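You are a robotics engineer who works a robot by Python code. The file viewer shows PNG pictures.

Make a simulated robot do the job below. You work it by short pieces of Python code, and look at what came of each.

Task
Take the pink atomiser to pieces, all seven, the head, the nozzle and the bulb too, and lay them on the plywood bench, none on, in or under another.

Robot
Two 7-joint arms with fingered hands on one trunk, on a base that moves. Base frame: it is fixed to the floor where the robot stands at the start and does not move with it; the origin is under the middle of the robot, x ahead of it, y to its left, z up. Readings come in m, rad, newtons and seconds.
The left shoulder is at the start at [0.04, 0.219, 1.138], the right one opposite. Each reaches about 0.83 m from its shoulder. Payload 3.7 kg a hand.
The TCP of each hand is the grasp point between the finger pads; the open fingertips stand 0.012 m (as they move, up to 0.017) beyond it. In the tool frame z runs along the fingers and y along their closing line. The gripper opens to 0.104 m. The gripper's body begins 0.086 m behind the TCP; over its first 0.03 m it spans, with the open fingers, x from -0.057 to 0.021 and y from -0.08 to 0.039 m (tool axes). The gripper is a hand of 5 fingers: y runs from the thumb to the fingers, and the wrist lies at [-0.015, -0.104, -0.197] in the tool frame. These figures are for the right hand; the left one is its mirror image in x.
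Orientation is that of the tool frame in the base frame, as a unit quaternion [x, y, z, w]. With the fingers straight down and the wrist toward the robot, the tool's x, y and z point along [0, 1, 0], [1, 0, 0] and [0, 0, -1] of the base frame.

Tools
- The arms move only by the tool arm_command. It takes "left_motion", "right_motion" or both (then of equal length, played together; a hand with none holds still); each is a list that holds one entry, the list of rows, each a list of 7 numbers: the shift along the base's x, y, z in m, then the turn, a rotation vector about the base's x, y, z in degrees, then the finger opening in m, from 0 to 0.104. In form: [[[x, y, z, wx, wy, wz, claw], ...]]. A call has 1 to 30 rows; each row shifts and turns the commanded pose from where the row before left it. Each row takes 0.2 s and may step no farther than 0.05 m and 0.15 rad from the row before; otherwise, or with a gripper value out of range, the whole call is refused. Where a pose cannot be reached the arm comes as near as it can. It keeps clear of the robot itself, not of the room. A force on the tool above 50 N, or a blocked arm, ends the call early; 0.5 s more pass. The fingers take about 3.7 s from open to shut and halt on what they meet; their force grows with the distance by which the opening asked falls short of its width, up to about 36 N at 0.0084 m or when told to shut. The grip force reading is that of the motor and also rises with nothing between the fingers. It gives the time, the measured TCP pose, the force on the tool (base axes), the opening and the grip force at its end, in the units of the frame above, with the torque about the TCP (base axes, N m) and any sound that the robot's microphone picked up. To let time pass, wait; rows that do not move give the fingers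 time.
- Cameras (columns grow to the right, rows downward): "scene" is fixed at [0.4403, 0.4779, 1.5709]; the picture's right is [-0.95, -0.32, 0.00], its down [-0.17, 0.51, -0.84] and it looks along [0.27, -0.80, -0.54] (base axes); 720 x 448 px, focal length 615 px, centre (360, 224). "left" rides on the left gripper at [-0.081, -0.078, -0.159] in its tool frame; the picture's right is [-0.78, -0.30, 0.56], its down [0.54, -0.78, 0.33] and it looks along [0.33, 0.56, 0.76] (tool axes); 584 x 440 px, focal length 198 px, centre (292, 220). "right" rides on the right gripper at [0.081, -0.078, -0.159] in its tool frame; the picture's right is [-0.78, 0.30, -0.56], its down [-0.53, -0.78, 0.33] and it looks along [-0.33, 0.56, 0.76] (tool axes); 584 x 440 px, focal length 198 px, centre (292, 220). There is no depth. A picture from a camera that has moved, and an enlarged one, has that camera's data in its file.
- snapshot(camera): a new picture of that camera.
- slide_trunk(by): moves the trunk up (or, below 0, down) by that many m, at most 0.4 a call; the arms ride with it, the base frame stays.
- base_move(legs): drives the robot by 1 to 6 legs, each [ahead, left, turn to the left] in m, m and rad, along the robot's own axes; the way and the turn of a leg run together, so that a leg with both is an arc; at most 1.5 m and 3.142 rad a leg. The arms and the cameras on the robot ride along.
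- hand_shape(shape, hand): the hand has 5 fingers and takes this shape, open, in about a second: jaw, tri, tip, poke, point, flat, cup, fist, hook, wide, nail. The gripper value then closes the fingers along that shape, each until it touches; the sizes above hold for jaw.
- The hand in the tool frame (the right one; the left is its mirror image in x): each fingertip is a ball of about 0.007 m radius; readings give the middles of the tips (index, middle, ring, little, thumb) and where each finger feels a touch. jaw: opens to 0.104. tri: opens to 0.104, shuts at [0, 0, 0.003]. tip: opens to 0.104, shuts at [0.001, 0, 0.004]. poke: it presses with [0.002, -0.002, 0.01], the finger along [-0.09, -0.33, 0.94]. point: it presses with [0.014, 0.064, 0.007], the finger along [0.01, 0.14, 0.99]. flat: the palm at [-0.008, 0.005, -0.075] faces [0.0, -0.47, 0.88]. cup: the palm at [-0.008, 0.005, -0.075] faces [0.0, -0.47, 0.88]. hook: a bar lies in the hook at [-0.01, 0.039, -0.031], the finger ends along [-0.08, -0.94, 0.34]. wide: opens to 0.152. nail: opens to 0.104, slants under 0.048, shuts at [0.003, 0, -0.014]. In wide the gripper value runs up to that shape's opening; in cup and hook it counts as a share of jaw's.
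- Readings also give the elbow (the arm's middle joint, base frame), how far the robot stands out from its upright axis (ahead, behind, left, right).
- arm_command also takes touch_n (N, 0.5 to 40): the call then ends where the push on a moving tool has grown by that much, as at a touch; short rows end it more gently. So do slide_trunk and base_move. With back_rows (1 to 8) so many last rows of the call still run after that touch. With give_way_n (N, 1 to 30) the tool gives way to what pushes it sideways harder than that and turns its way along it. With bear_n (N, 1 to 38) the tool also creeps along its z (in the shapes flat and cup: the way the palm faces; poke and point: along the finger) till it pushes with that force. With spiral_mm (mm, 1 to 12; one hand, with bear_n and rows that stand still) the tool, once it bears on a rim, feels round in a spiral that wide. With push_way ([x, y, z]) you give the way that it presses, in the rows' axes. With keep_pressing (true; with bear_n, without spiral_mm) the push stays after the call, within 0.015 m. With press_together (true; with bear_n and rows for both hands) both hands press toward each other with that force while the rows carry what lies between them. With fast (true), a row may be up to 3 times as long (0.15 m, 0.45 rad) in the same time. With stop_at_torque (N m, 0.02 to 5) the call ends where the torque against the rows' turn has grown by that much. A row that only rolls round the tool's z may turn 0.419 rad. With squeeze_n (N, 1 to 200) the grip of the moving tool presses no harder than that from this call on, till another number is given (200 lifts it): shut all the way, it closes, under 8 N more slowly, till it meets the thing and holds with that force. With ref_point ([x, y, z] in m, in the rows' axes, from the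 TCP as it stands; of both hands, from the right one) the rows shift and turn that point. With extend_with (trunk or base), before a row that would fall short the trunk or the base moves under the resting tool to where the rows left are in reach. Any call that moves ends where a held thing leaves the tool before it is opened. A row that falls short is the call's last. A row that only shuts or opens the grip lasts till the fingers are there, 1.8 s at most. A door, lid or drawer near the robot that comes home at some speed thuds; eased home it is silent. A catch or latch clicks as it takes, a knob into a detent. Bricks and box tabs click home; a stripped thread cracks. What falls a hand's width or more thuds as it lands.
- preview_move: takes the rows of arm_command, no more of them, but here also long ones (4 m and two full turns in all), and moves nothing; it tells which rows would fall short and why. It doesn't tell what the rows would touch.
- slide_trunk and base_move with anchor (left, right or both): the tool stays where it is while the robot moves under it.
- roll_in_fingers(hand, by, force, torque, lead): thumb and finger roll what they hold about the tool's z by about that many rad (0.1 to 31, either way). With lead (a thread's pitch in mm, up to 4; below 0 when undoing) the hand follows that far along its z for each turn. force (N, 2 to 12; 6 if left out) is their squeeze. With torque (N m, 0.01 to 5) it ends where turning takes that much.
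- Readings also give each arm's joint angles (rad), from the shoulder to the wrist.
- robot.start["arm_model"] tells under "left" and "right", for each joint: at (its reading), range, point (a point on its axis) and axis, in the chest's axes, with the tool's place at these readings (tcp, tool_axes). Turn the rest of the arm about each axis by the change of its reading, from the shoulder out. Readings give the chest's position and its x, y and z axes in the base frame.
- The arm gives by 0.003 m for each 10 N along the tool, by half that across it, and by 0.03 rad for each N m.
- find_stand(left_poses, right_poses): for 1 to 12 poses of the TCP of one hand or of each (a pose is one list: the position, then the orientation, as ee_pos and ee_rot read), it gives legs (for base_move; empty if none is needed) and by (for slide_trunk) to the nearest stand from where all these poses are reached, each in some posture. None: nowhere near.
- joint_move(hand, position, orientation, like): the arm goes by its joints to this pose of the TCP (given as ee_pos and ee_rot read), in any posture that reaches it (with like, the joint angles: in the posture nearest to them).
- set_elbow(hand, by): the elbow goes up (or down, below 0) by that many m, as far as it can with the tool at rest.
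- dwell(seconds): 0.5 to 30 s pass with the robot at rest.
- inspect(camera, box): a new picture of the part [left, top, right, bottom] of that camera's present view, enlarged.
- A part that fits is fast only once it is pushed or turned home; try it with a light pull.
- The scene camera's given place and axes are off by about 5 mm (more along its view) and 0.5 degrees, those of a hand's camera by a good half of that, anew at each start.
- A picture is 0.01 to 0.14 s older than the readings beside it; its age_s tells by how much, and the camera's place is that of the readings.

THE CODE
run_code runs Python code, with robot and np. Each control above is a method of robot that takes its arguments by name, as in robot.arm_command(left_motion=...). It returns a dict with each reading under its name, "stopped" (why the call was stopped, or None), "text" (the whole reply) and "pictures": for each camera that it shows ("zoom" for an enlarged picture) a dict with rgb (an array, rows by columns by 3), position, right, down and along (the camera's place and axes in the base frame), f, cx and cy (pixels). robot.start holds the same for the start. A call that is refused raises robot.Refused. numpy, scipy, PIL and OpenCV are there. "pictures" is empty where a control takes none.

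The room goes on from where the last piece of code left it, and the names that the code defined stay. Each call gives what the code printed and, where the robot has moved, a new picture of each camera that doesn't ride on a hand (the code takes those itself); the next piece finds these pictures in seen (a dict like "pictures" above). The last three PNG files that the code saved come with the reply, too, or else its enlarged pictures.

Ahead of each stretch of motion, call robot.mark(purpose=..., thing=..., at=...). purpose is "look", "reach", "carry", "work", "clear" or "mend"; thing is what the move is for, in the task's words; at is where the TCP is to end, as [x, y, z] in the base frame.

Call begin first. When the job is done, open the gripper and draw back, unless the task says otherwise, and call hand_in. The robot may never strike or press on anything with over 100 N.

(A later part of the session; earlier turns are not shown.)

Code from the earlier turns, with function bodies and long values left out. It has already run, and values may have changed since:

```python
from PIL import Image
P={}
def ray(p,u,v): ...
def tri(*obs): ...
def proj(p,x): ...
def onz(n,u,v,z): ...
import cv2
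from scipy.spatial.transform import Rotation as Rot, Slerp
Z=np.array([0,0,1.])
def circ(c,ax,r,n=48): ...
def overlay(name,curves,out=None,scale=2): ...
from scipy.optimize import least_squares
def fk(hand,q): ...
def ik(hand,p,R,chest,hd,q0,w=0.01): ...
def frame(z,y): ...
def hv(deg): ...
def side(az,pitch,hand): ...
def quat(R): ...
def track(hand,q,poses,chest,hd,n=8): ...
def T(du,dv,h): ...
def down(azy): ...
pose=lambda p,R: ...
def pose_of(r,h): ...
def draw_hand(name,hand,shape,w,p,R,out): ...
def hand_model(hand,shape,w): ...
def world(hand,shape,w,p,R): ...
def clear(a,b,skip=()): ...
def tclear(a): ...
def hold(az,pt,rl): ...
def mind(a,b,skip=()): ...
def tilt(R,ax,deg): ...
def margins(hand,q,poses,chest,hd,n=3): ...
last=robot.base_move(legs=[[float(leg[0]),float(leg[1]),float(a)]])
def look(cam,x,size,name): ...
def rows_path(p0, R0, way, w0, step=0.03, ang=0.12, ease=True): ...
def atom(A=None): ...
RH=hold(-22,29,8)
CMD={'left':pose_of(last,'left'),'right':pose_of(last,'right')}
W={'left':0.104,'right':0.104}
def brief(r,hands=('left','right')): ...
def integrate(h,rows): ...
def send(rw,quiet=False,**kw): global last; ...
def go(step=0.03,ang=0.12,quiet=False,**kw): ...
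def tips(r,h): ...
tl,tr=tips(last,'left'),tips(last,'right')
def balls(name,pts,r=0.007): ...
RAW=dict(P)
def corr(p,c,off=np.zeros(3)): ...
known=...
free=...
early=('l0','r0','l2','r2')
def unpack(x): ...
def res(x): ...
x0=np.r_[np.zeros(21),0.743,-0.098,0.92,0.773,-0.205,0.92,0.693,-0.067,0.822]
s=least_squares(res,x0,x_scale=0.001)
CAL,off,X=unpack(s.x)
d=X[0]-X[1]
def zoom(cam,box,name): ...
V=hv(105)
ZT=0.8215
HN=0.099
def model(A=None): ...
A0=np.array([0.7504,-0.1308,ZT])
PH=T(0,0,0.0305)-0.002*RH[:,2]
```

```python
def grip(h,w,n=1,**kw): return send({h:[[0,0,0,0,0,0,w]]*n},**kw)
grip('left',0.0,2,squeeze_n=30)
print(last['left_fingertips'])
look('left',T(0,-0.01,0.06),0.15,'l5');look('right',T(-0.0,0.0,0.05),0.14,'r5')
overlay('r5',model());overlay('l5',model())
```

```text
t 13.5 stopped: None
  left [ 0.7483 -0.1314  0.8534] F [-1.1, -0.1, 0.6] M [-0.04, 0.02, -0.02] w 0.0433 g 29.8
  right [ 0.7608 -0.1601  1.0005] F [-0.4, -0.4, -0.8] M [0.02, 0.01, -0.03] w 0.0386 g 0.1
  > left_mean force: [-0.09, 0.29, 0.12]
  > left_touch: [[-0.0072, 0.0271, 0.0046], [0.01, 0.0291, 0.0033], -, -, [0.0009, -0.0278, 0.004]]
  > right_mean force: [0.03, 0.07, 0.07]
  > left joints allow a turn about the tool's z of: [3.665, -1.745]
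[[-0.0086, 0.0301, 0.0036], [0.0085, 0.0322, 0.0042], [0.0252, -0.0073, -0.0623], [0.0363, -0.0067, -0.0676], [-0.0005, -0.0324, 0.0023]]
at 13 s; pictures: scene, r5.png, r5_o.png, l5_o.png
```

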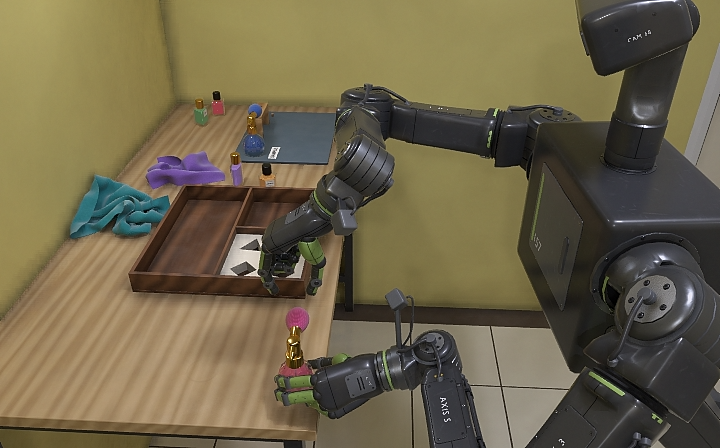

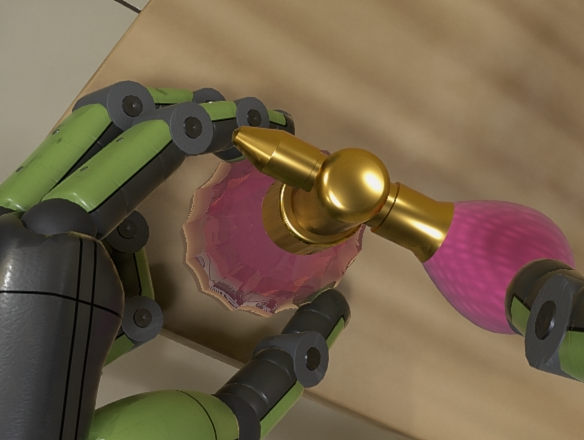

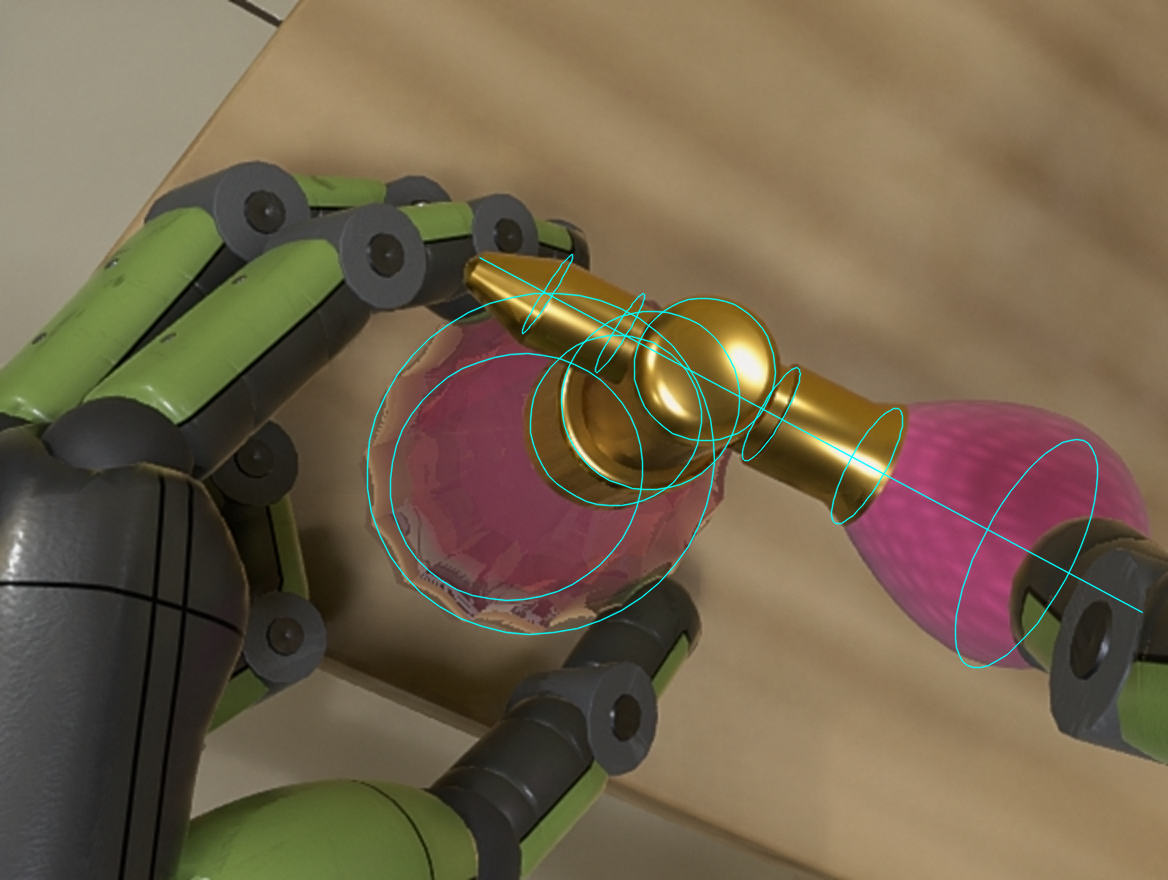

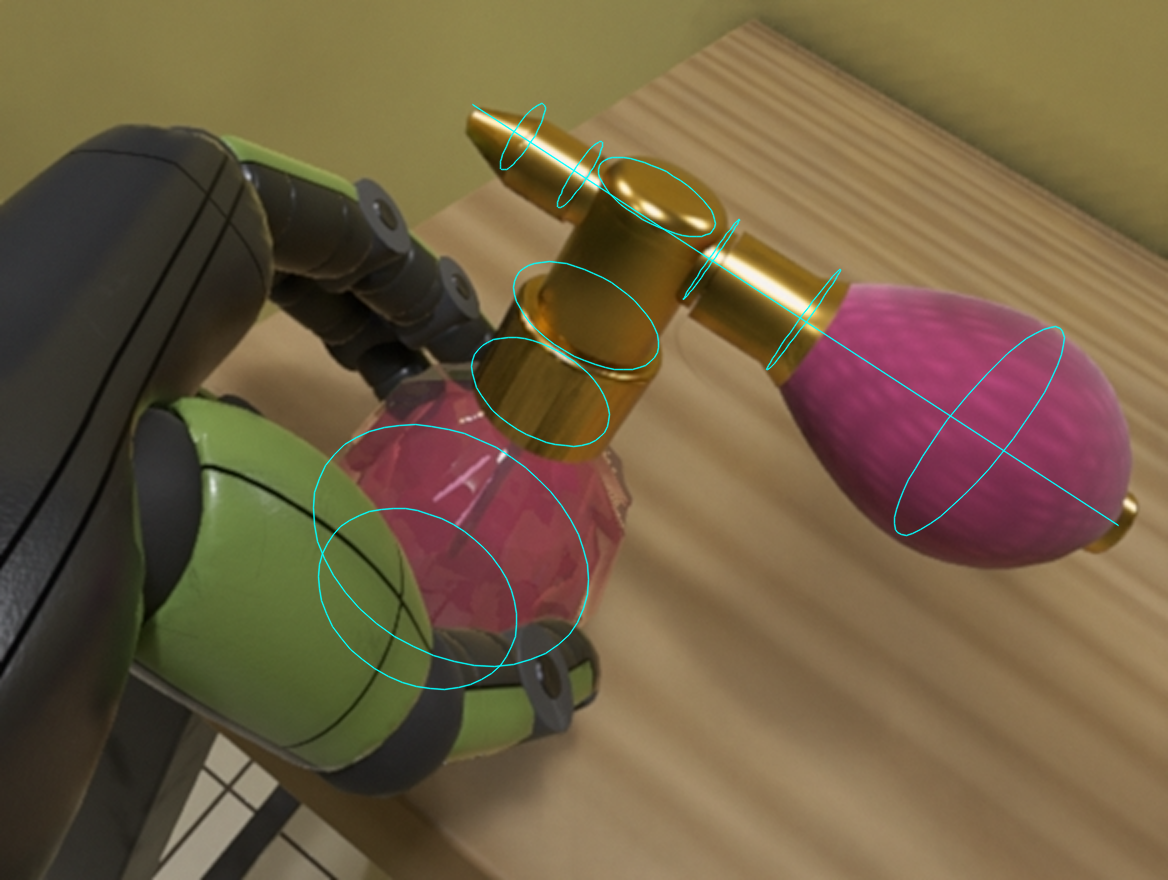

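```python
AZ=16.7;Ua=hv(AZ);Va=hv(AZ+90)
A1=np.array([0.7500,-0.1308,ZT]);Hc=A1+HN*Z
RB=tilt(down(AZ),Ua,-9)
print('little finger side up?',(RB@np.array([-1,0,0]))[2])
PB=Hc-0.020*Va-0.003*RB[:,2]
print(clear(world('left','tri',0.05,*pose_of(last,'left')),world('right','tip',0.034,PB,RB)))
robot.mark(purpose='reach',thing='bulb',at=[float(x) for x in PB])
go(left=[(CMD['left'][0]-0.0025*Z,RH,0.0)],right=[(PB+0.022*Z,RB,0.034)],step=0.015)
look('left',Hc,0.1,'l6');look('right',Hc-0.01*Va,0.09,'r6')
print(last['right_fingertips'])
def model(A=None):
    A=A1 if A is None else A;H=A+HN*Z;V=Va
    return [circ(A+0.061*Z,Z,0.0131),circ(A+0.079*Z,Z,0.0131),circ(A+0.103*Z,Z,0.0098),
 circ(H+0.012*V,V,0.006),circ(H+0.023*V,V,0.006),circ(H-0.012*V,V,0.0072),circ(H-0.028*V,V,0.009),[H+0.033*V,H-0.078*V]]
def both(names,curves=None,out='v'):
    ims=[]
    for n in names:
        im=cv2.resize(P[n]['rgb'].copy(),None,fx=1,fy=1)
        for c in (curves(n) if callable(curves) else curves or []):
            cv2.polylines(im,[np.array([proj(P[n],x)*16 for x in c]).round().astype(np.int32)],False,(0,255,255),1,cv2.LINE_AA,4)
        Image.fromarray(im).save(n+'.png')
tr=tips(last,'right')
both(['l6','r6'],lambda n:model()+balls(n,[tr[0],tr[4]]))
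```

```text
little finger side up? 0.15643446504023084
0.035 cam/ring
t 14.9 stopped: None
  left [ 0.7487 -0.1316  0.853 ] F [-0.9, 0.8, 5.6] M [-0.03, -0.01, 0.02] w 0.0433 g 29.9
  right [ 0.7555 -0.1499  0.9459] F [-0.3, -0.1, -1.0] M [0.02, 0.0, -0.01] w 0.0338 g 0.1
  > left_touch: [[-0.0079, 0.0266, 0.0043], [0.009, 0.0291, 0.0023], -, -, [-0.0004, -0.028, 0.0035]]
  > left joints allow a turn about the tool's z of: [3.665, -1.745]
  > right joints allow a turn about the tool's z of: [5.061, -1.047]
[[0.0005, 0.0238, 0.0044], [-0.0094, -0.0036, -0.0479], [-0.0253, -0.007, -0.0559], [-0.0372, -0.0077, -0.0619], [0.0001, -0.0251, 0.0029]]
at 15 s; pictures: scene, l6.png, r6.png
```

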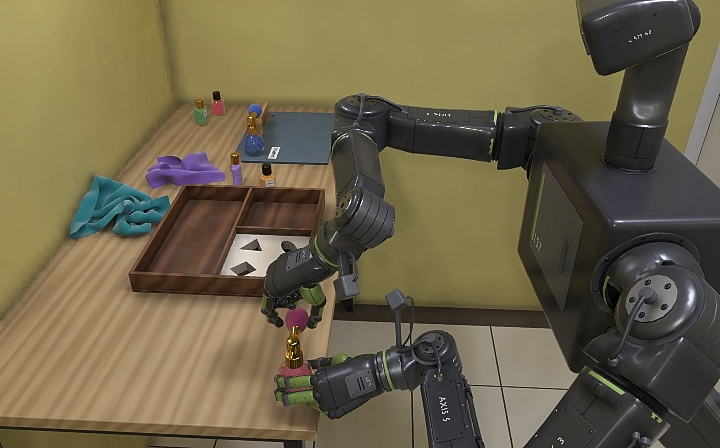

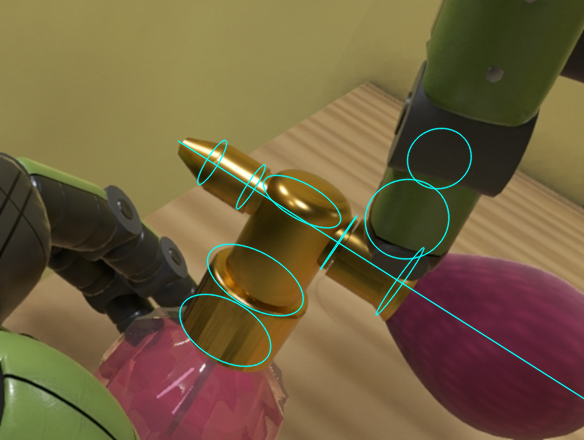

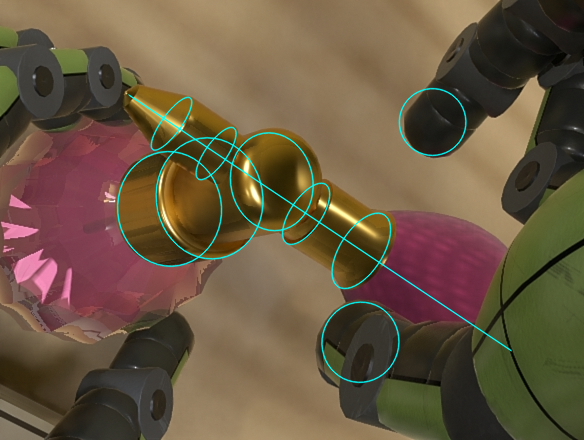

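```python
PB=Hc-0.0205*Va-0.003*RB[:,2]+0.0005*Ua-0.0005*Z
go(right=[(PB,RB,0.028)],step=0.012)
grip('right',0.0,1,squeeze_n=25)
print(last['right_fingertips'])
look('left',Hc-0.01*Va,0.11,'l6');look('right',Hc-0.01*Va,0.09,'r6');look('scene',Hc,0.12,'s6')
```

```text
t 15.8 stopped: None
  left [ 0.7487 -0.1317  0.853 ] F [-0.1, 0.4, 3.9] M [-0.1, 0.04, 0.03] w 0.0432 g 30.9
  right [ 0.7551 -0.15    0.9239] F [-0.5, 0.1, 0.2] M [0.0, 0.01, 0.02] w 0.0259 g 0.1
  > left_touch: [[-0.0082, 0.0269, 0.004], [0.0094, 0.0291, 0.003], -, -, [0.0002, -0.0286, 0.0036]]
  > right joints allow a turn about the tool's z of: [4.887, -1.222]
t 17.3 stopped: None
  left [ 0.7493 -0.1318  0.8525] F [0.0, 0.1, 5.6] M [-0.15, 0.0, 0.02] w 0.0428 g 29.8
  right [ 0.7562 -0.1511  0.925 ] F [-0.6, 0.1, 2.7] M [0.01, -0.04, 0.0] w 0.0092 g 24.6
  > left_mean force: [0.06, 0.39, 5.62]
  > left_touch: [[-0.0082, 0.0276, 0.0036], [0.0091, 0.0295, 0.0031], -, -, [0.0006, -0.0282, 0.0036]]
  > right_mean force: [0.1, 0.21, 1.12]
  > right_touch: [[0.0014, 0.0082, 0.0048], -, -, -, [-0.0002, -0.0059, 0.0047]]
  > right joints allow a turn about the tool's z of: [4.887, -1.222]
[[0.0, 0.0119, 0.0036], [-0.0075, -0.0049, -0.0532], [-0.0244, -0.0069, -0.0609], [-0.0368, -0.0076, -0.0669], [-0.0006, -0.0097, 0.0024]]
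at 17 s; pictures: scene, l6.png, r6.png, s6.png
```

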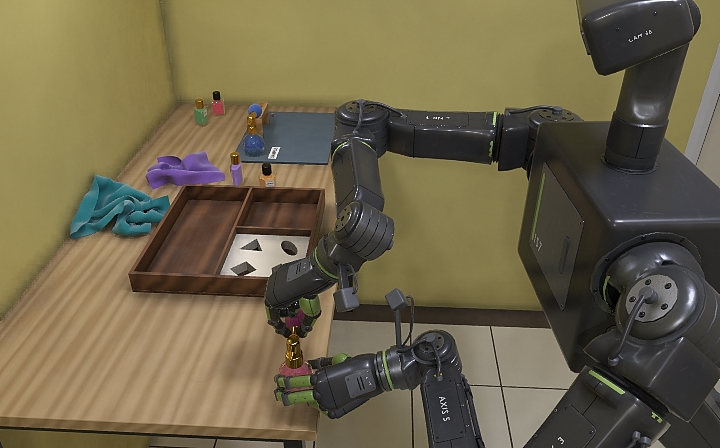

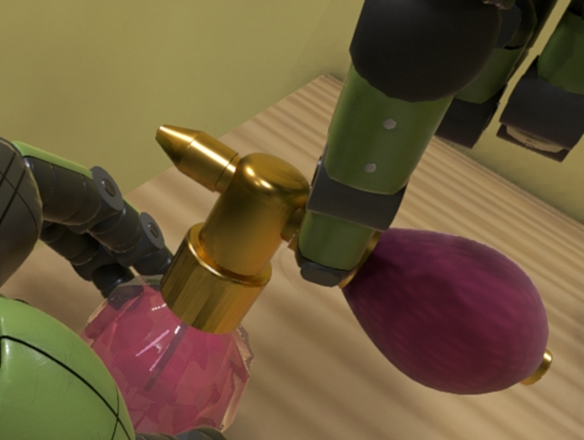

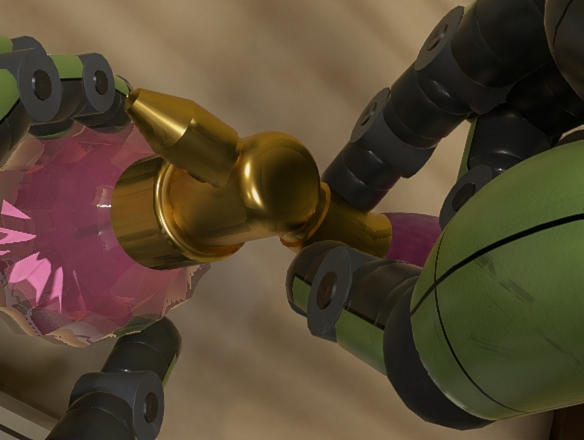

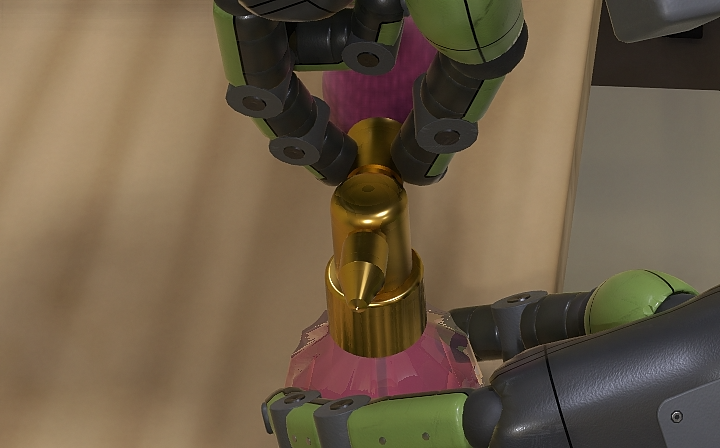

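```python
def line(h,d,n,w=None,**kw):
    w=W[h] if w is None else w
    return send({h:[[float(x) for x in np.array(d)/n]+[0,0,0,w]]*n},**kw)
robot.mark(purpose='work',thing='bulb',at=[float(x) for x in PB-0.02*Va])
line('right',-0.007*Va,4,touch_n=12)
look('left',Hc-0.01*Va-0.02*Z,0.14,'l6');look('right',Hc-0.01*Va,0.09,'r6')
both(['l6','r6'],model())
```

```text
t 18.5 stopped: None
  left [ 0.7506 -0.1326  0.8544] F [1.9, -3.1, 7.1] M [0.1, -0.01, 0.03] w 0.0427 g 30.8
  right [ 0.7575 -0.1556  0.9247] F [-0.4, 3.8, 2.3] M [0.05, -0.05, 0.02] w 0.0092 g 24.6
  > left_touch: [[-0.0079, 0.026, 0.0036], [0.0095, 0.0286, 0.0028], -, -, [0.0024, -0.0277, 0.0044]]
  > right_touch: [[0.0005, 0.0082, 0.0047], -, -, -, [0.0004, -0.0053, 0.004]]
  > right joints allow a turn about the tool's z of: [4.887, -1.047]
at 19 s; pictures: scene, l6.png, r6.png
```

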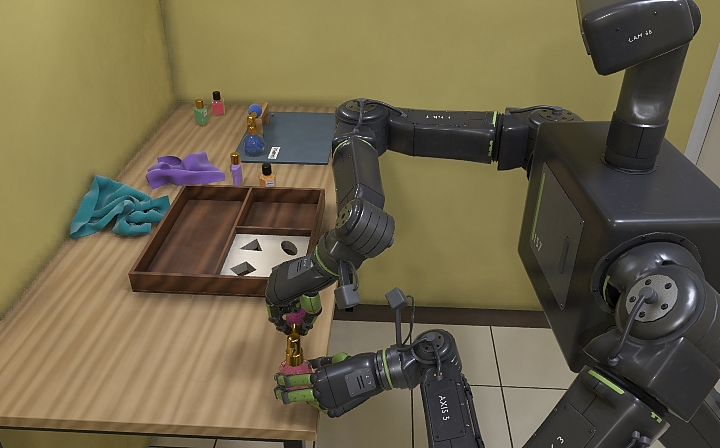

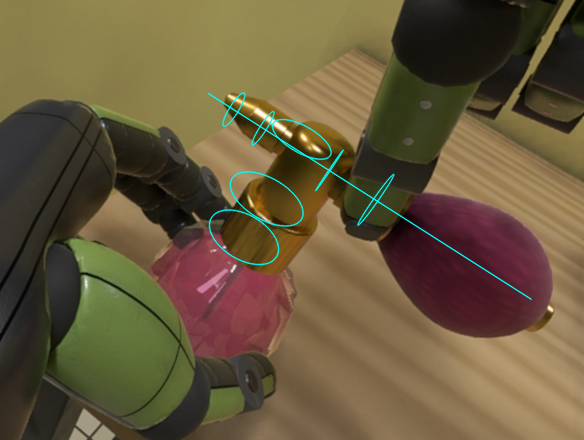

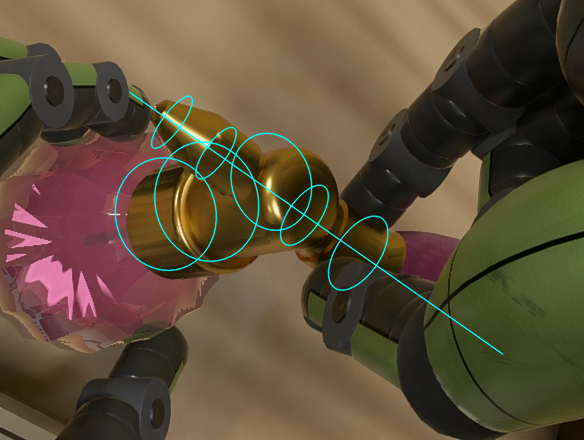

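```python
line('right',-0.008*Va,4,touch_n=10)
look('left',Hc-0.01*Va-0.02*Z,0.14,'l6');look('right',Hc-0.01*Va,0.09,'r6');look('scene',Hc-0.03*Z,0.14,'s6')
both(['l6','r6'],model())
```

```text
t 19.7 stopped: None
  left [ 0.7515 -0.1352  0.8558] F [3.7, -4.7, 7.9] M [0.2, 0.03, -0.02] w 0.0421 g 30.3
  right [ 0.7595 -0.1621  0.9248] F [-2.1, 5.9, 2.6] M [0.09, 0.01, 0.05] w 0.0085 g 25.1
  > left_touch: [[-0.0088, 0.0262, 0.0049], [0.0087, 0.0286, 0.0035], -, -, [0.0019, -0.0283, 0.0043]]
  > right_touch: [[0.0005, 0.0077, 0.0049], -, -, -, [0.0016, -0.0062, 0.0043]]
  > right joints allow a turn about the tool's z of: [5.061, -1.047]
  > heard: pop
at 20 s; pictures: scene, s6.png, l6.png, r6.png
```

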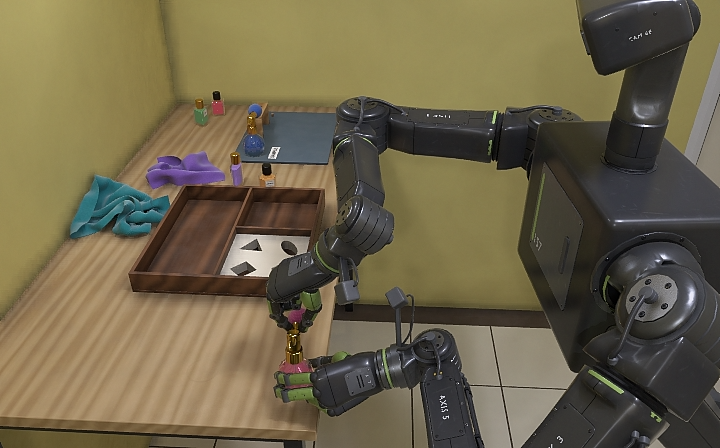

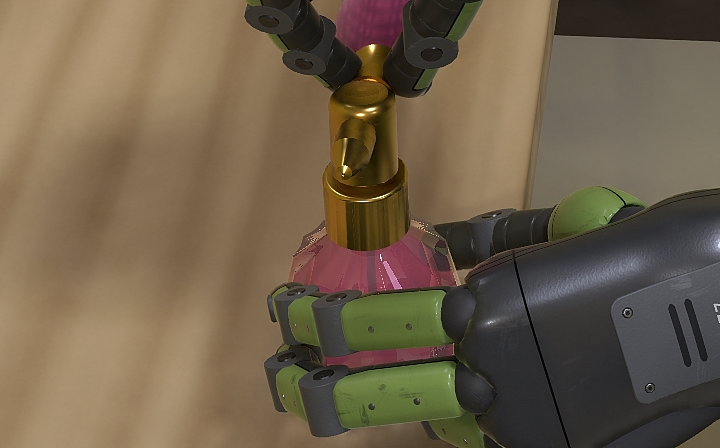

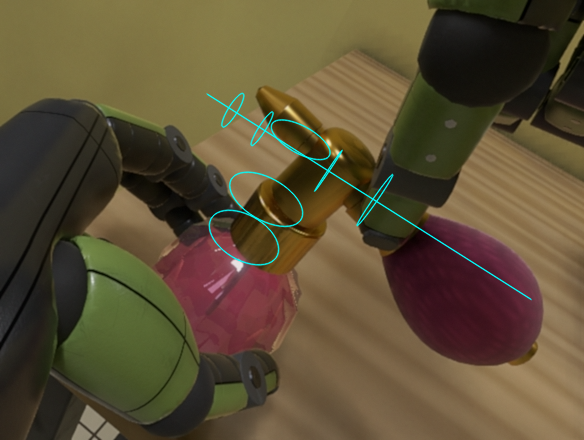

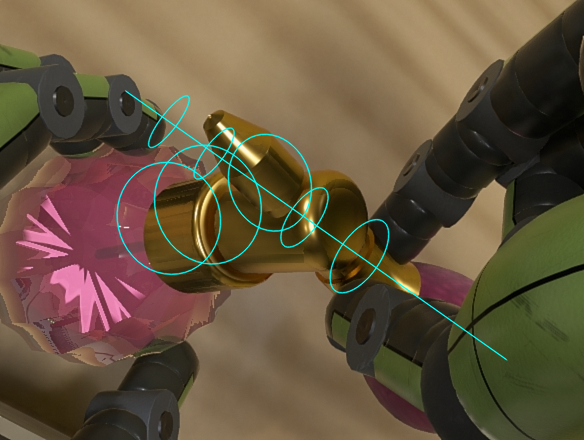

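```python
x=Hc-0.015*Va-0.012*Z
look('left',x,0.07,'l7');look('right',x,0.06,'r7');look('scene',x,0.075,'s7')
print(tri(('l6',261,90),('r6',213,119),('s6',345,174)))
```

```text
(array([ 0.7467, -0.1125,  0.9292]), [0.0009, 0.0009, 0.0008])
at 20 s; pictures: l7.png, r7.png, s7.png
```

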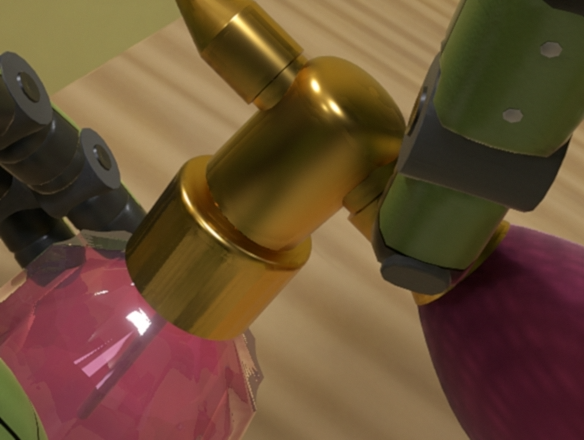

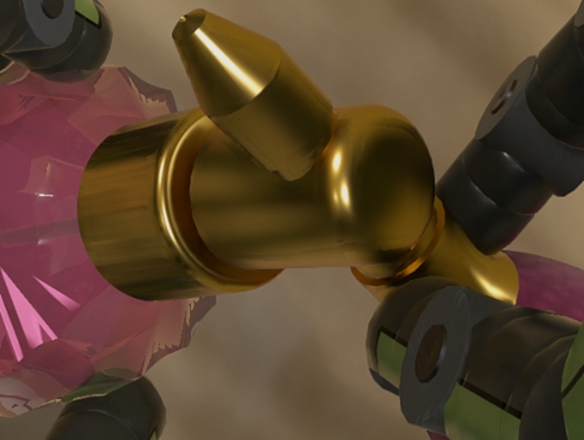

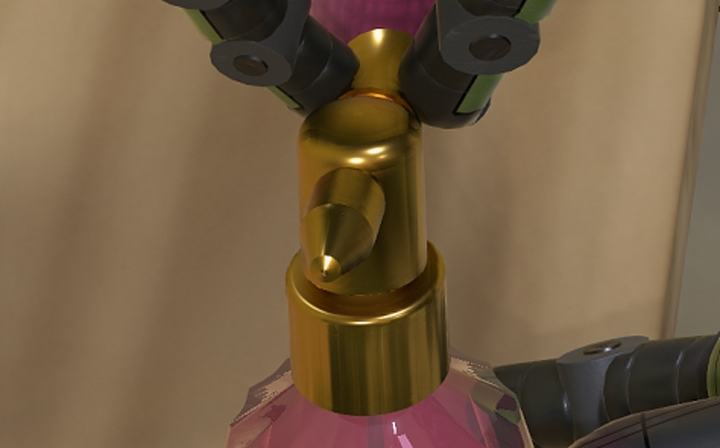

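```python
robot.mark(purpose='work',thing='head',at=[float(x) for x in PB+0.03*Z])
go(right=[(PB-0.002*Va+0.002*Z,RB,0.0),(PB+0.001*Va+0.009*Z,RB,0.0)],step=0.004,touch_n=14)
x=Hc-0.008*Z
look('left',x,0.09,'l7');look('right',x,0.07,'r7');look('scene',x,0.09,'s7')
```

```text
t 21.6 stopped: None
  left [ 0.748  -0.1314  0.8544] F [0.6, 0.3, 6.3] M [-0.13, 0.04, 0.01] w 0.0424 g 30.3
  right [ 0.7561 -0.1506  0.9322] F [-1.5, -0.4, 0.8] M [0.0, 0.01, -0.01] w 0.0077 g 0.1
  > left_touch: [[-0.0082, 0.0264, 0.0039], [0.0091, 0.0281, 0.0034], -, -, [0.0008, -0.0274, 0.0035]]
  > right joints allow a turn about the tool's z of: [5.061, -1.222]
at 22 s; pictures: scene, l7.png, r7.png, s7.png
```

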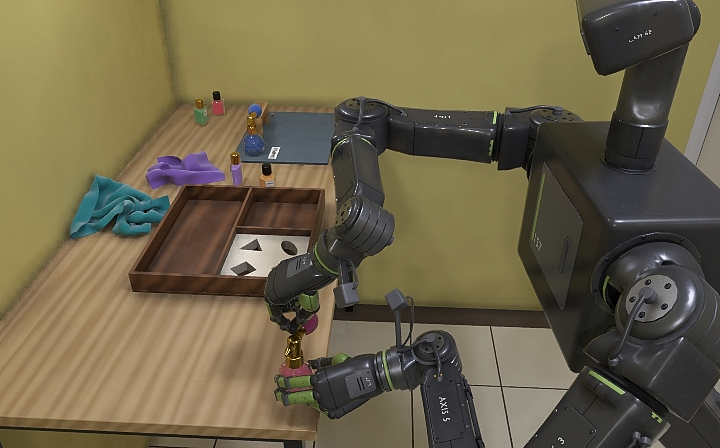

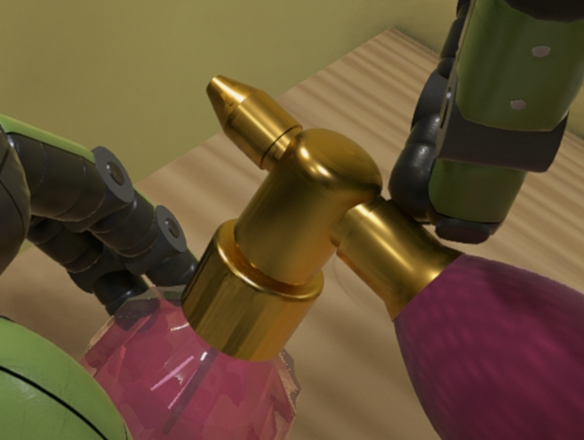

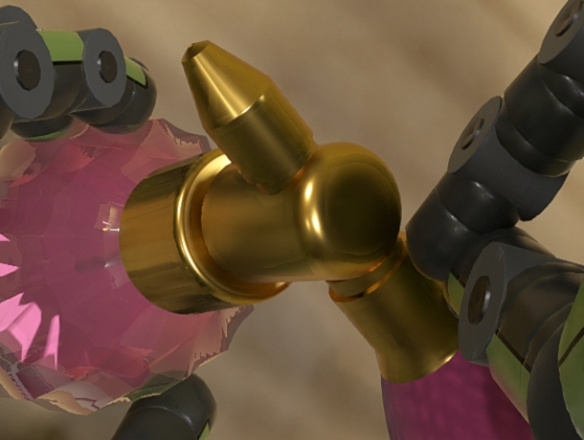

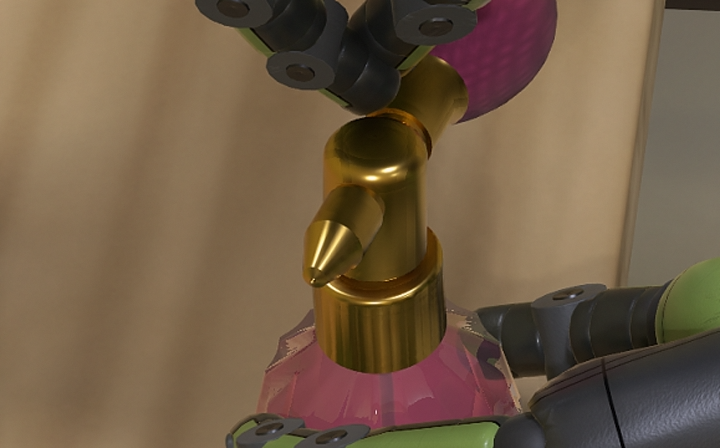

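```python
x=Hc-0.025*hv(85)-0.005*Z
look('left',x,0.115,'l8');look('scene',x,0.11,'s8');look('right',x,0.11,'r8')
print(tri(('l7',213,79),('r7',194,48),('s7',316,280)))
```

```text
(array([ 0.7474, -0.0996,  0.9243]), [0.0009, 0.0012, 0.0004])
at 22 s; pictures: l8.png, s8.png, r8.png
```

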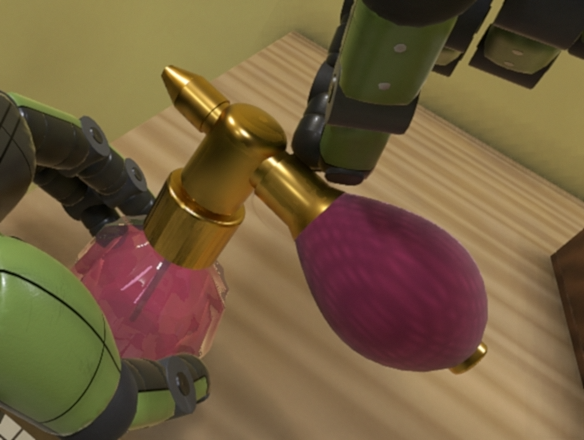

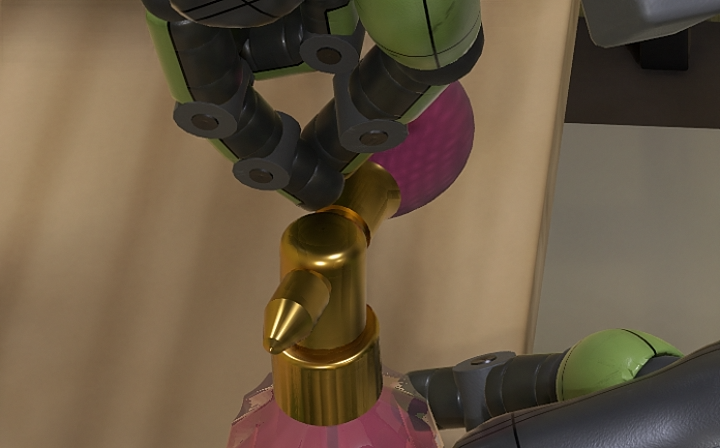

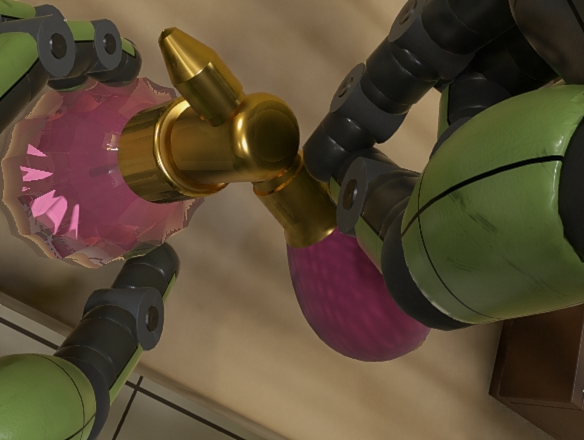

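```python
for n in ('l5','r5','l6','r6','s6','l7','r7','s7'): RAW[n+'k']=RAW[n]
free['n5']=[('l5k',235.5,59.5),('r5k',235.5,138)]
free['n6']=[('l6k',261,90),('r6k',213,119),('s6k',345,174)]
free['n7']=[('l7k',213,79),('r7k',194,48),('s7k',316,280)]
x0=np.r_[s.x[:30],0.741,-0.099,0.9205,0.7467,-0.1125,0.9292,0.7474,-0.0996,0.9243]
s=least_squares(res,x0,x_scale=0.001);CAL,off,X=unpack(s.x);print(CAL,X,np.sqrt(np.mean(s.fun**2)))
for n in ('l8','r8','s8'): P[n]=corr(RAW[n],CAL[n[0]])
N=tri(('l8',168,68),('r8',168,33),('s8',274,347));print(N);N=N[0]
o,d=ray(P['l8'],472,360);ts=np.linspace(0.05,0.3,2501);pts=o+ts[:,None]*d;e=np.linalg.norm(pts-N,axis=1)-0.1115
print(pts[np.where(np.diff(np.sign(e)))[0]],e.min())
hc=tri(('l8',257,131),('r8',268,133),('s8',323,245));print(hc)
fe=tri(('l8',321,217),('r8',314,228),('s8',371,193));print(fe)
d=(N-fe[0]);print(np.linalg.norm(d),np.degrees(np.arctan2(d[1],d[0])),np.degrees(np.arcsin(d[2]/np.linalg.norm(d))))
def top_model(N,a):
    return [circ(N-(0.033-v)*a,a,r) for v,r in ((0.023,0.006),(0.012,0.006),(-0.012,0.0072),(-0.029,0.009),(-0.045,0.0165),(-0.056,0.018),(-0.066,0.0158))]+[[N,N-0.1115*a]]
ax=d/np.linalg.norm(d)
both(['l8','r8','s8'],top_model(N,ax))
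```

```text
{'l': array([-0.0014,  0.0026, -0.0022, -0.0006,  0.0055, -0.0038]), 'r': array([ 0.0009,  0.0013, -0.0017, -0.0053, -0.0039,  0.0038]), 's': array([-0.0006,  0.0004, -0.0001, -0.0017, -0.0013, -0.0006])} [[ 0.7417 -0.0989  0.9202]
 [ 0.7705 -0.2065  0.9204]
 [ 0.6925 -0.0679  0.8207]
 [ 0.7404 -0.1003  0.9185]
 [ 0.7467 -0.1125  0.9291]
 [ 0.7474 -0.0996  0.9241]] 0.6385602274462531
(array([ 0.7476, -0.1   ,  0.9243]), [0.0006, 0.0009, 0.0002])
[[ 0.7008 -0.1996  0.9422]
 [ 0.7595 -0.2101  0.9111]] -0.005180517787767097
(array([ 0.75  , -0.1335,  0.9257]), [0.0006, 0.0007, 0.0002])
(array([ 0.7487, -0.1616,  0.9186]), [0.0009, 0.0015, 0.001])
0.06187293430895289 91.02303018866783 5.2858276336080845
at 22 s; pictures: l8.png, r8.png, s8.png
```

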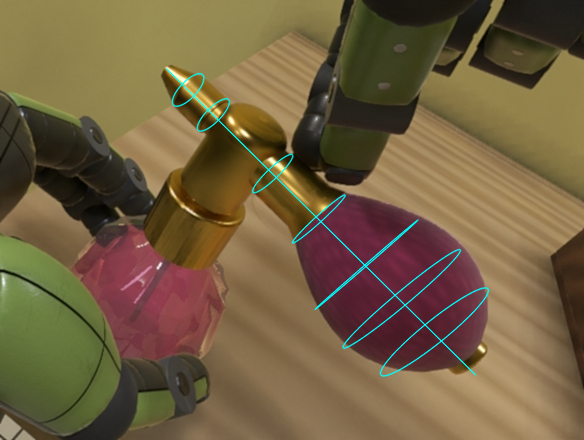

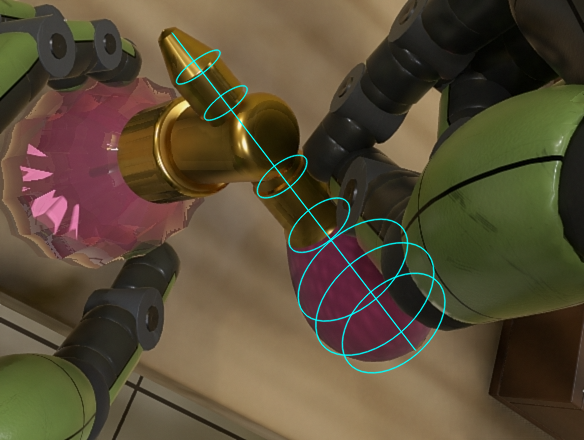

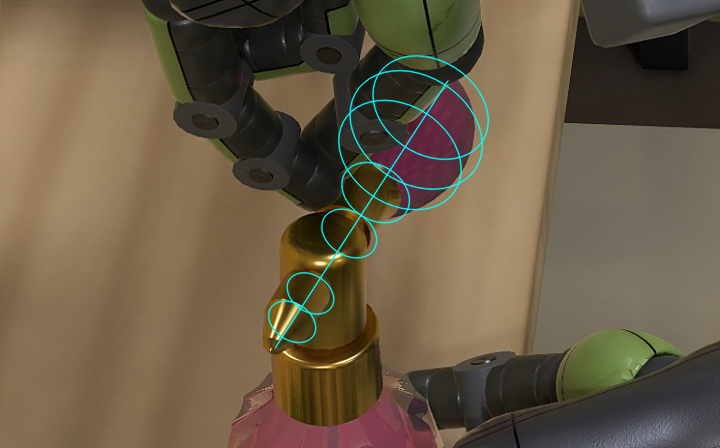

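```python
def axis(az,el): return hv(az)*np.cos(np.radians(el))+Z*np.sin(np.radians(el))
ax=axis(94.3,6.2)
RB=tilt(down(4.3),hv(4.3),18)
BC=N-0.0855*ax
PB=BC-0.002*RB[:,2]
Lw=world('left','tri',0.05,*pose_of(last,'left'))
print(PB,clear(Lw,world('right','tri',0.06,PB,RB)),clear(Lw,world('right','tri',0.104,PB+0.045*Z,RB)))
robot.mark(purpose='mend',thing='bulb',at=[float(x) for x in PB])
p0,R0=CMD['right']
go(right=[(p0+0.016*Z-0.003*hv(94),R0,0.0),(PB+0.045*Z,RB,0.06)],step=0.015,ang=0.1)
last=robot.hand_shape(shape='tri',hand='right');W['right']=0.104;brief(last)
x=N-0.056*ax
look('left',x,0.115,'l8');look('scene',x,0.11,'s8');look('right',x,0.11,'r8')
both(['l8','r8','s8'],top_model(N,ax))
```

```text
[ 0.754  -0.1854  0.917 ] 0.037 thumb/thumb 0.063 ring/thumb
t 24.3 stopped: None
  left [ 0.7482 -0.1319  0.8543] F [-0.9, -0.7, 6.1] M [-0.15, 0.08, -0.02] w 0.042 g 29.8
  right [ 0.7547 -0.1857  0.9618] F [-0.4, 0.2, -0.1] M [0.01, 0.01, -0.01] w 0.0591 g 0.1
  > left_touch: [[-0.0078, 0.0265, 0.0037], [0.0079, 0.0293, 0.004], -, -, [0.0001, -0.0281, 0.0041]]
  > right joints allow a turn about the tool's z of: [4.712, -1.222]
t 25.2 stopped: None
  left [ 0.7482 -0.1319  0.8543] F [0.1, 0.5, 4.9] M [-0.11, 0.08, 0.02] w 0.042 g 29.8
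  right [ 0.7546 -0.1858  0.9616] F [-0.3, -0.8, 0.0] M [0.02, -0.01, 0.02] w 0.0968 g 0.0
  > left_touch: [[-0.0079, 0.0274, 0.0043], [0.0076, 0.0295, 0.0043], -, -, [0.0004, -0.028, 0.0038]]
at 28 s; pictures: scene, l8.png, r8.png, s8.png
```

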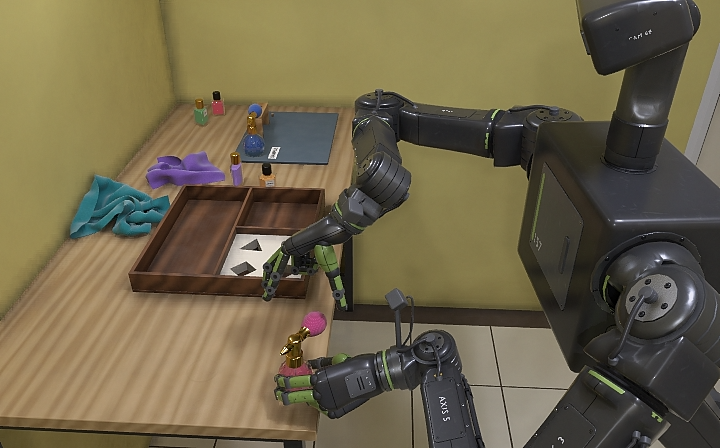

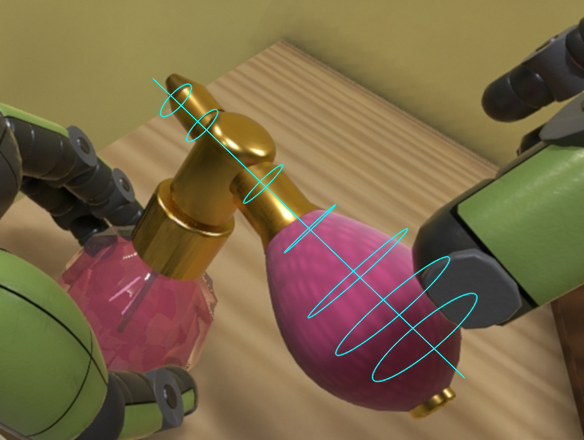

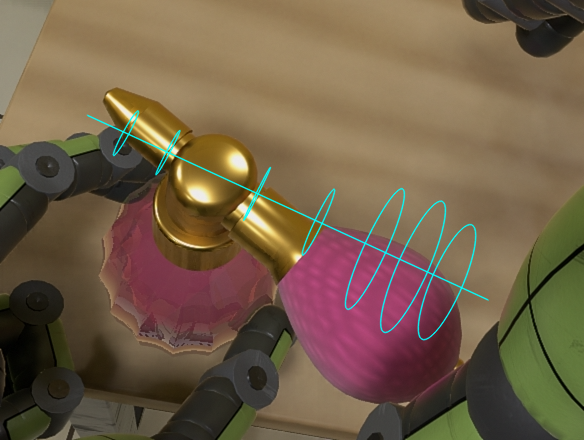

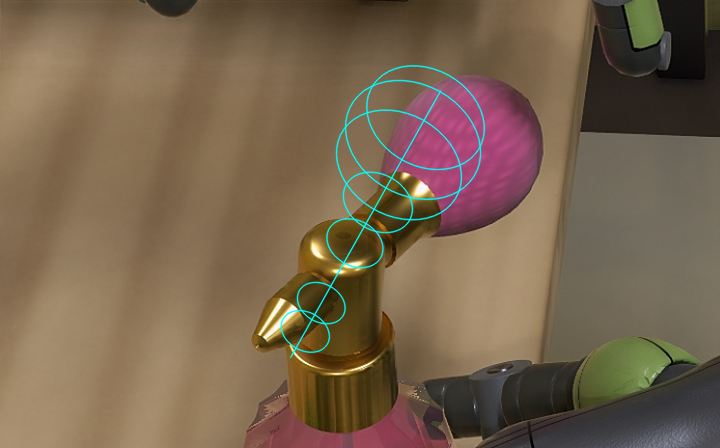

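```python
N1=tri(('l8',173,78),('r8',107,96),('s8',258,345));print(N1)
look('left',x,0.115,'l9');look('scene',x,0.11,'s9');look('right',x,0.11,'r9')
print(tri(('l8',435,407),('r8',459,368)))
```

```text
(array([ 0.7553, -0.1012,  0.9245]), [0.0005, 0.0012, 0.0009])
(array([ 0.7365, -0.209 ,  0.9128]), [0.0009, 0.0009])
at 32 s; pictures: l9.png, s9.png, r9.png
```

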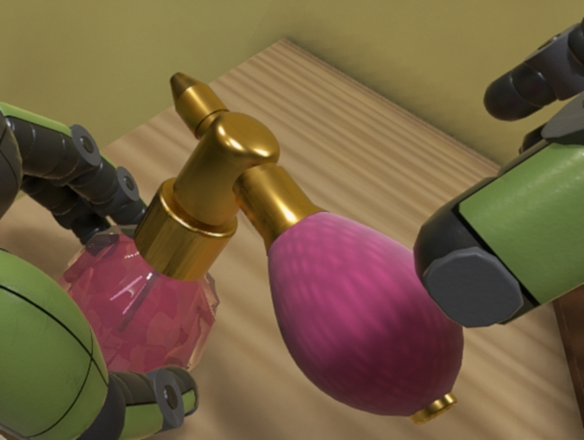

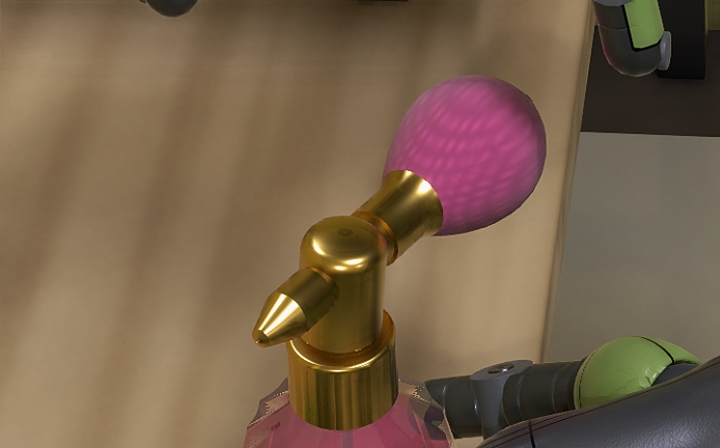

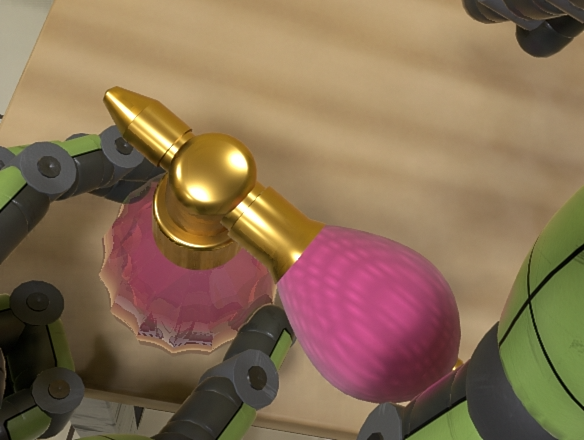

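```python
N=N1[0];ax=axis(80.1,6.1)
RB=tilt(down(-9),hv(-9),18)
BC=N-0.0855*ax
PB=BC-0.002*RB[:,2]
print(PB,clear(Lw,world('right','tri',0.056,PB,RB)),clear(Lw,world('right','tri',0.09,PB+0.02*Z,RB)))
rows,_=rows_path(*CMD['right'],[(PB+0.024*Z,RB,0.06),(PB,RB,0.056)],0.1,0.008,0.06)
print(robot.preview_move(right_motion=[rows])['text'])
robot.mark(purpose='mend',thing='bulb',at=[float(x) for x in PB])
send({'right':rows})
x=N-0.066*ax
look('left',x,0.115,'l8');look('scene',x,0.11,'s8');look('right',x,0.11,'r8')
tr=tips(last,'right');print(last['right_fingertips'])
both(['l8','r8','s8'],top_model(N,ax))
```

```text
[ 0.7406 -0.1856  0.9173] 0.016 cam/ring 0.025 cam/ring
every row is in reach
right fingertips at the last pose, as now bent (base frame): [[0.799, -0.186, 0.917], [0.798, -0.203, 0.91], [0.727, -0.226, 0.962], [0.725, -0.238, 0.964], [0.682, -0.177, 0.916]]
t 36.6 stopped: None
  left [ 0.7505 -0.1312  0.8527] F [-0.2, 0.1, 5.0] M [-0.09, 0.06, 0.02] w 0.0419 g 29.9
  right [ 0.7409 -0.1856  0.9157] F [-0.1, 0.2, -0.4] M [-0.01, 0.0, -0.01] w 0.0556 g 0.0
  > left_touch: [[-0.0087, 0.0269, 0.0045], [0.009, 0.0286, 0.0039], -, -, [0.0, -0.0278, 0.0037]]
  > right joints allow a turn about the tool's z of: [4.538, -1.92]
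[[0.0094, 0.0353, 0.0042], [-0.0094, 0.0351, 0.0044], [-0.0251, -0.007, -0.0553], [-0.0374, -0.0091, -0.0611], [0.0, -0.0365, 0.0028]]
at 37 s; pictures: scene, l8.png, r8.png, s8.png
```

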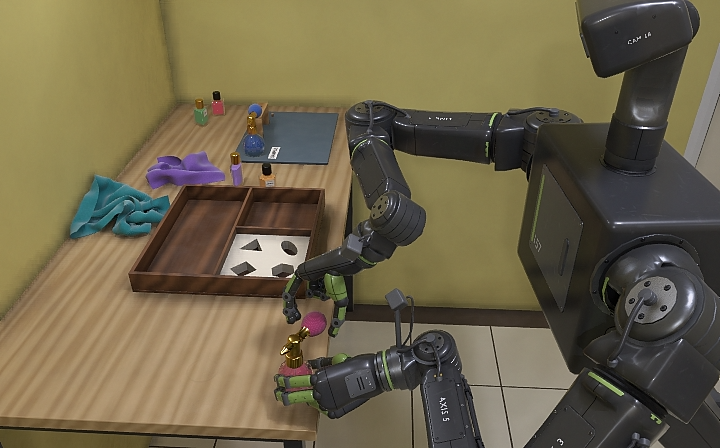

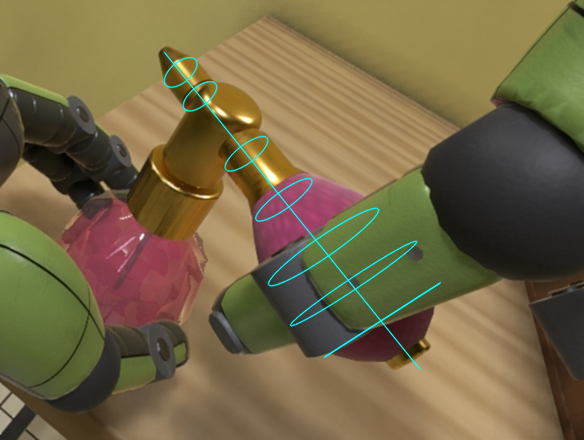

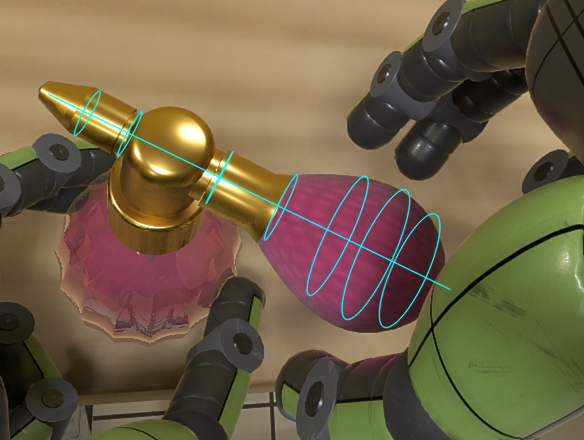

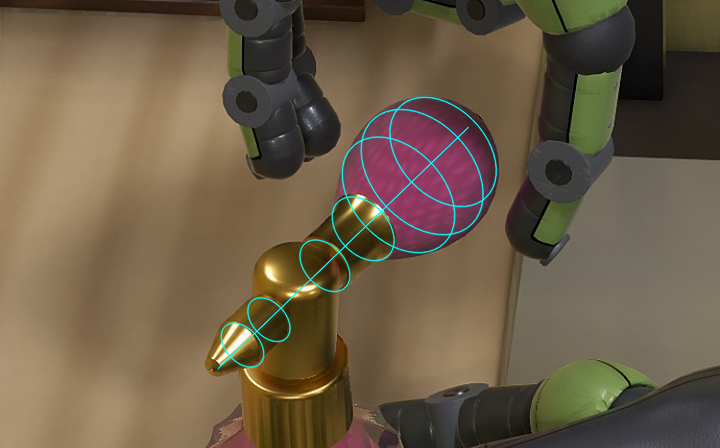

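```python
grip('right',0.0,1,squeeze_n=16)
print(last['right_fingertips'])
look('left',x,0.115,'l8');look('scene',x,0.11,'s8');look('right',x,0.11,'r8')
both(['l8','r8','s8'],top_model(N,ax))
```

```text
t 38.5 stopped: None
  left [ 0.7504 -0.1313  0.8527] F [-0.5, 0.6, 6.3] M [-0.11, 0.08, 0.0] w 0.0419 g 29.6
  right [ 0.741  -0.1858  0.9154] F [0.7, -1.0, 0.1] M [-0.02, -0.01, -0.01] w 0.0281 g 15.5
  > left_mean force: [-0.06, 0.14, 5.61]
  > left_touch: [[-0.0087, 0.0269, 0.0036], [0.0094, 0.0289, 0.0038], -, -, [0.0003, -0.0276, 0.0037]]
  > right_mean force: [0.18, -0.04, 0.01]
  > right_touch: [[0.0078, 0.0176, 0.003], [-0.008, 0.0163, 0.0029], -, -, [-0.0003, -0.0187, 0.0013]]
  > right joints allow a turn about the tool's z of: [4.538, -1.92]
[[0.0086, 0.021, 0.0042], [-0.0094, 0.0214, 0.0037], [-0.0251, -0.0074, -0.0612], [-0.0363, -0.0079, -0.0667], [-0.0005, -0.0242, 0.0032]]
at 38 s; pictures: scene, l8.png, r8.png, s8.png
```

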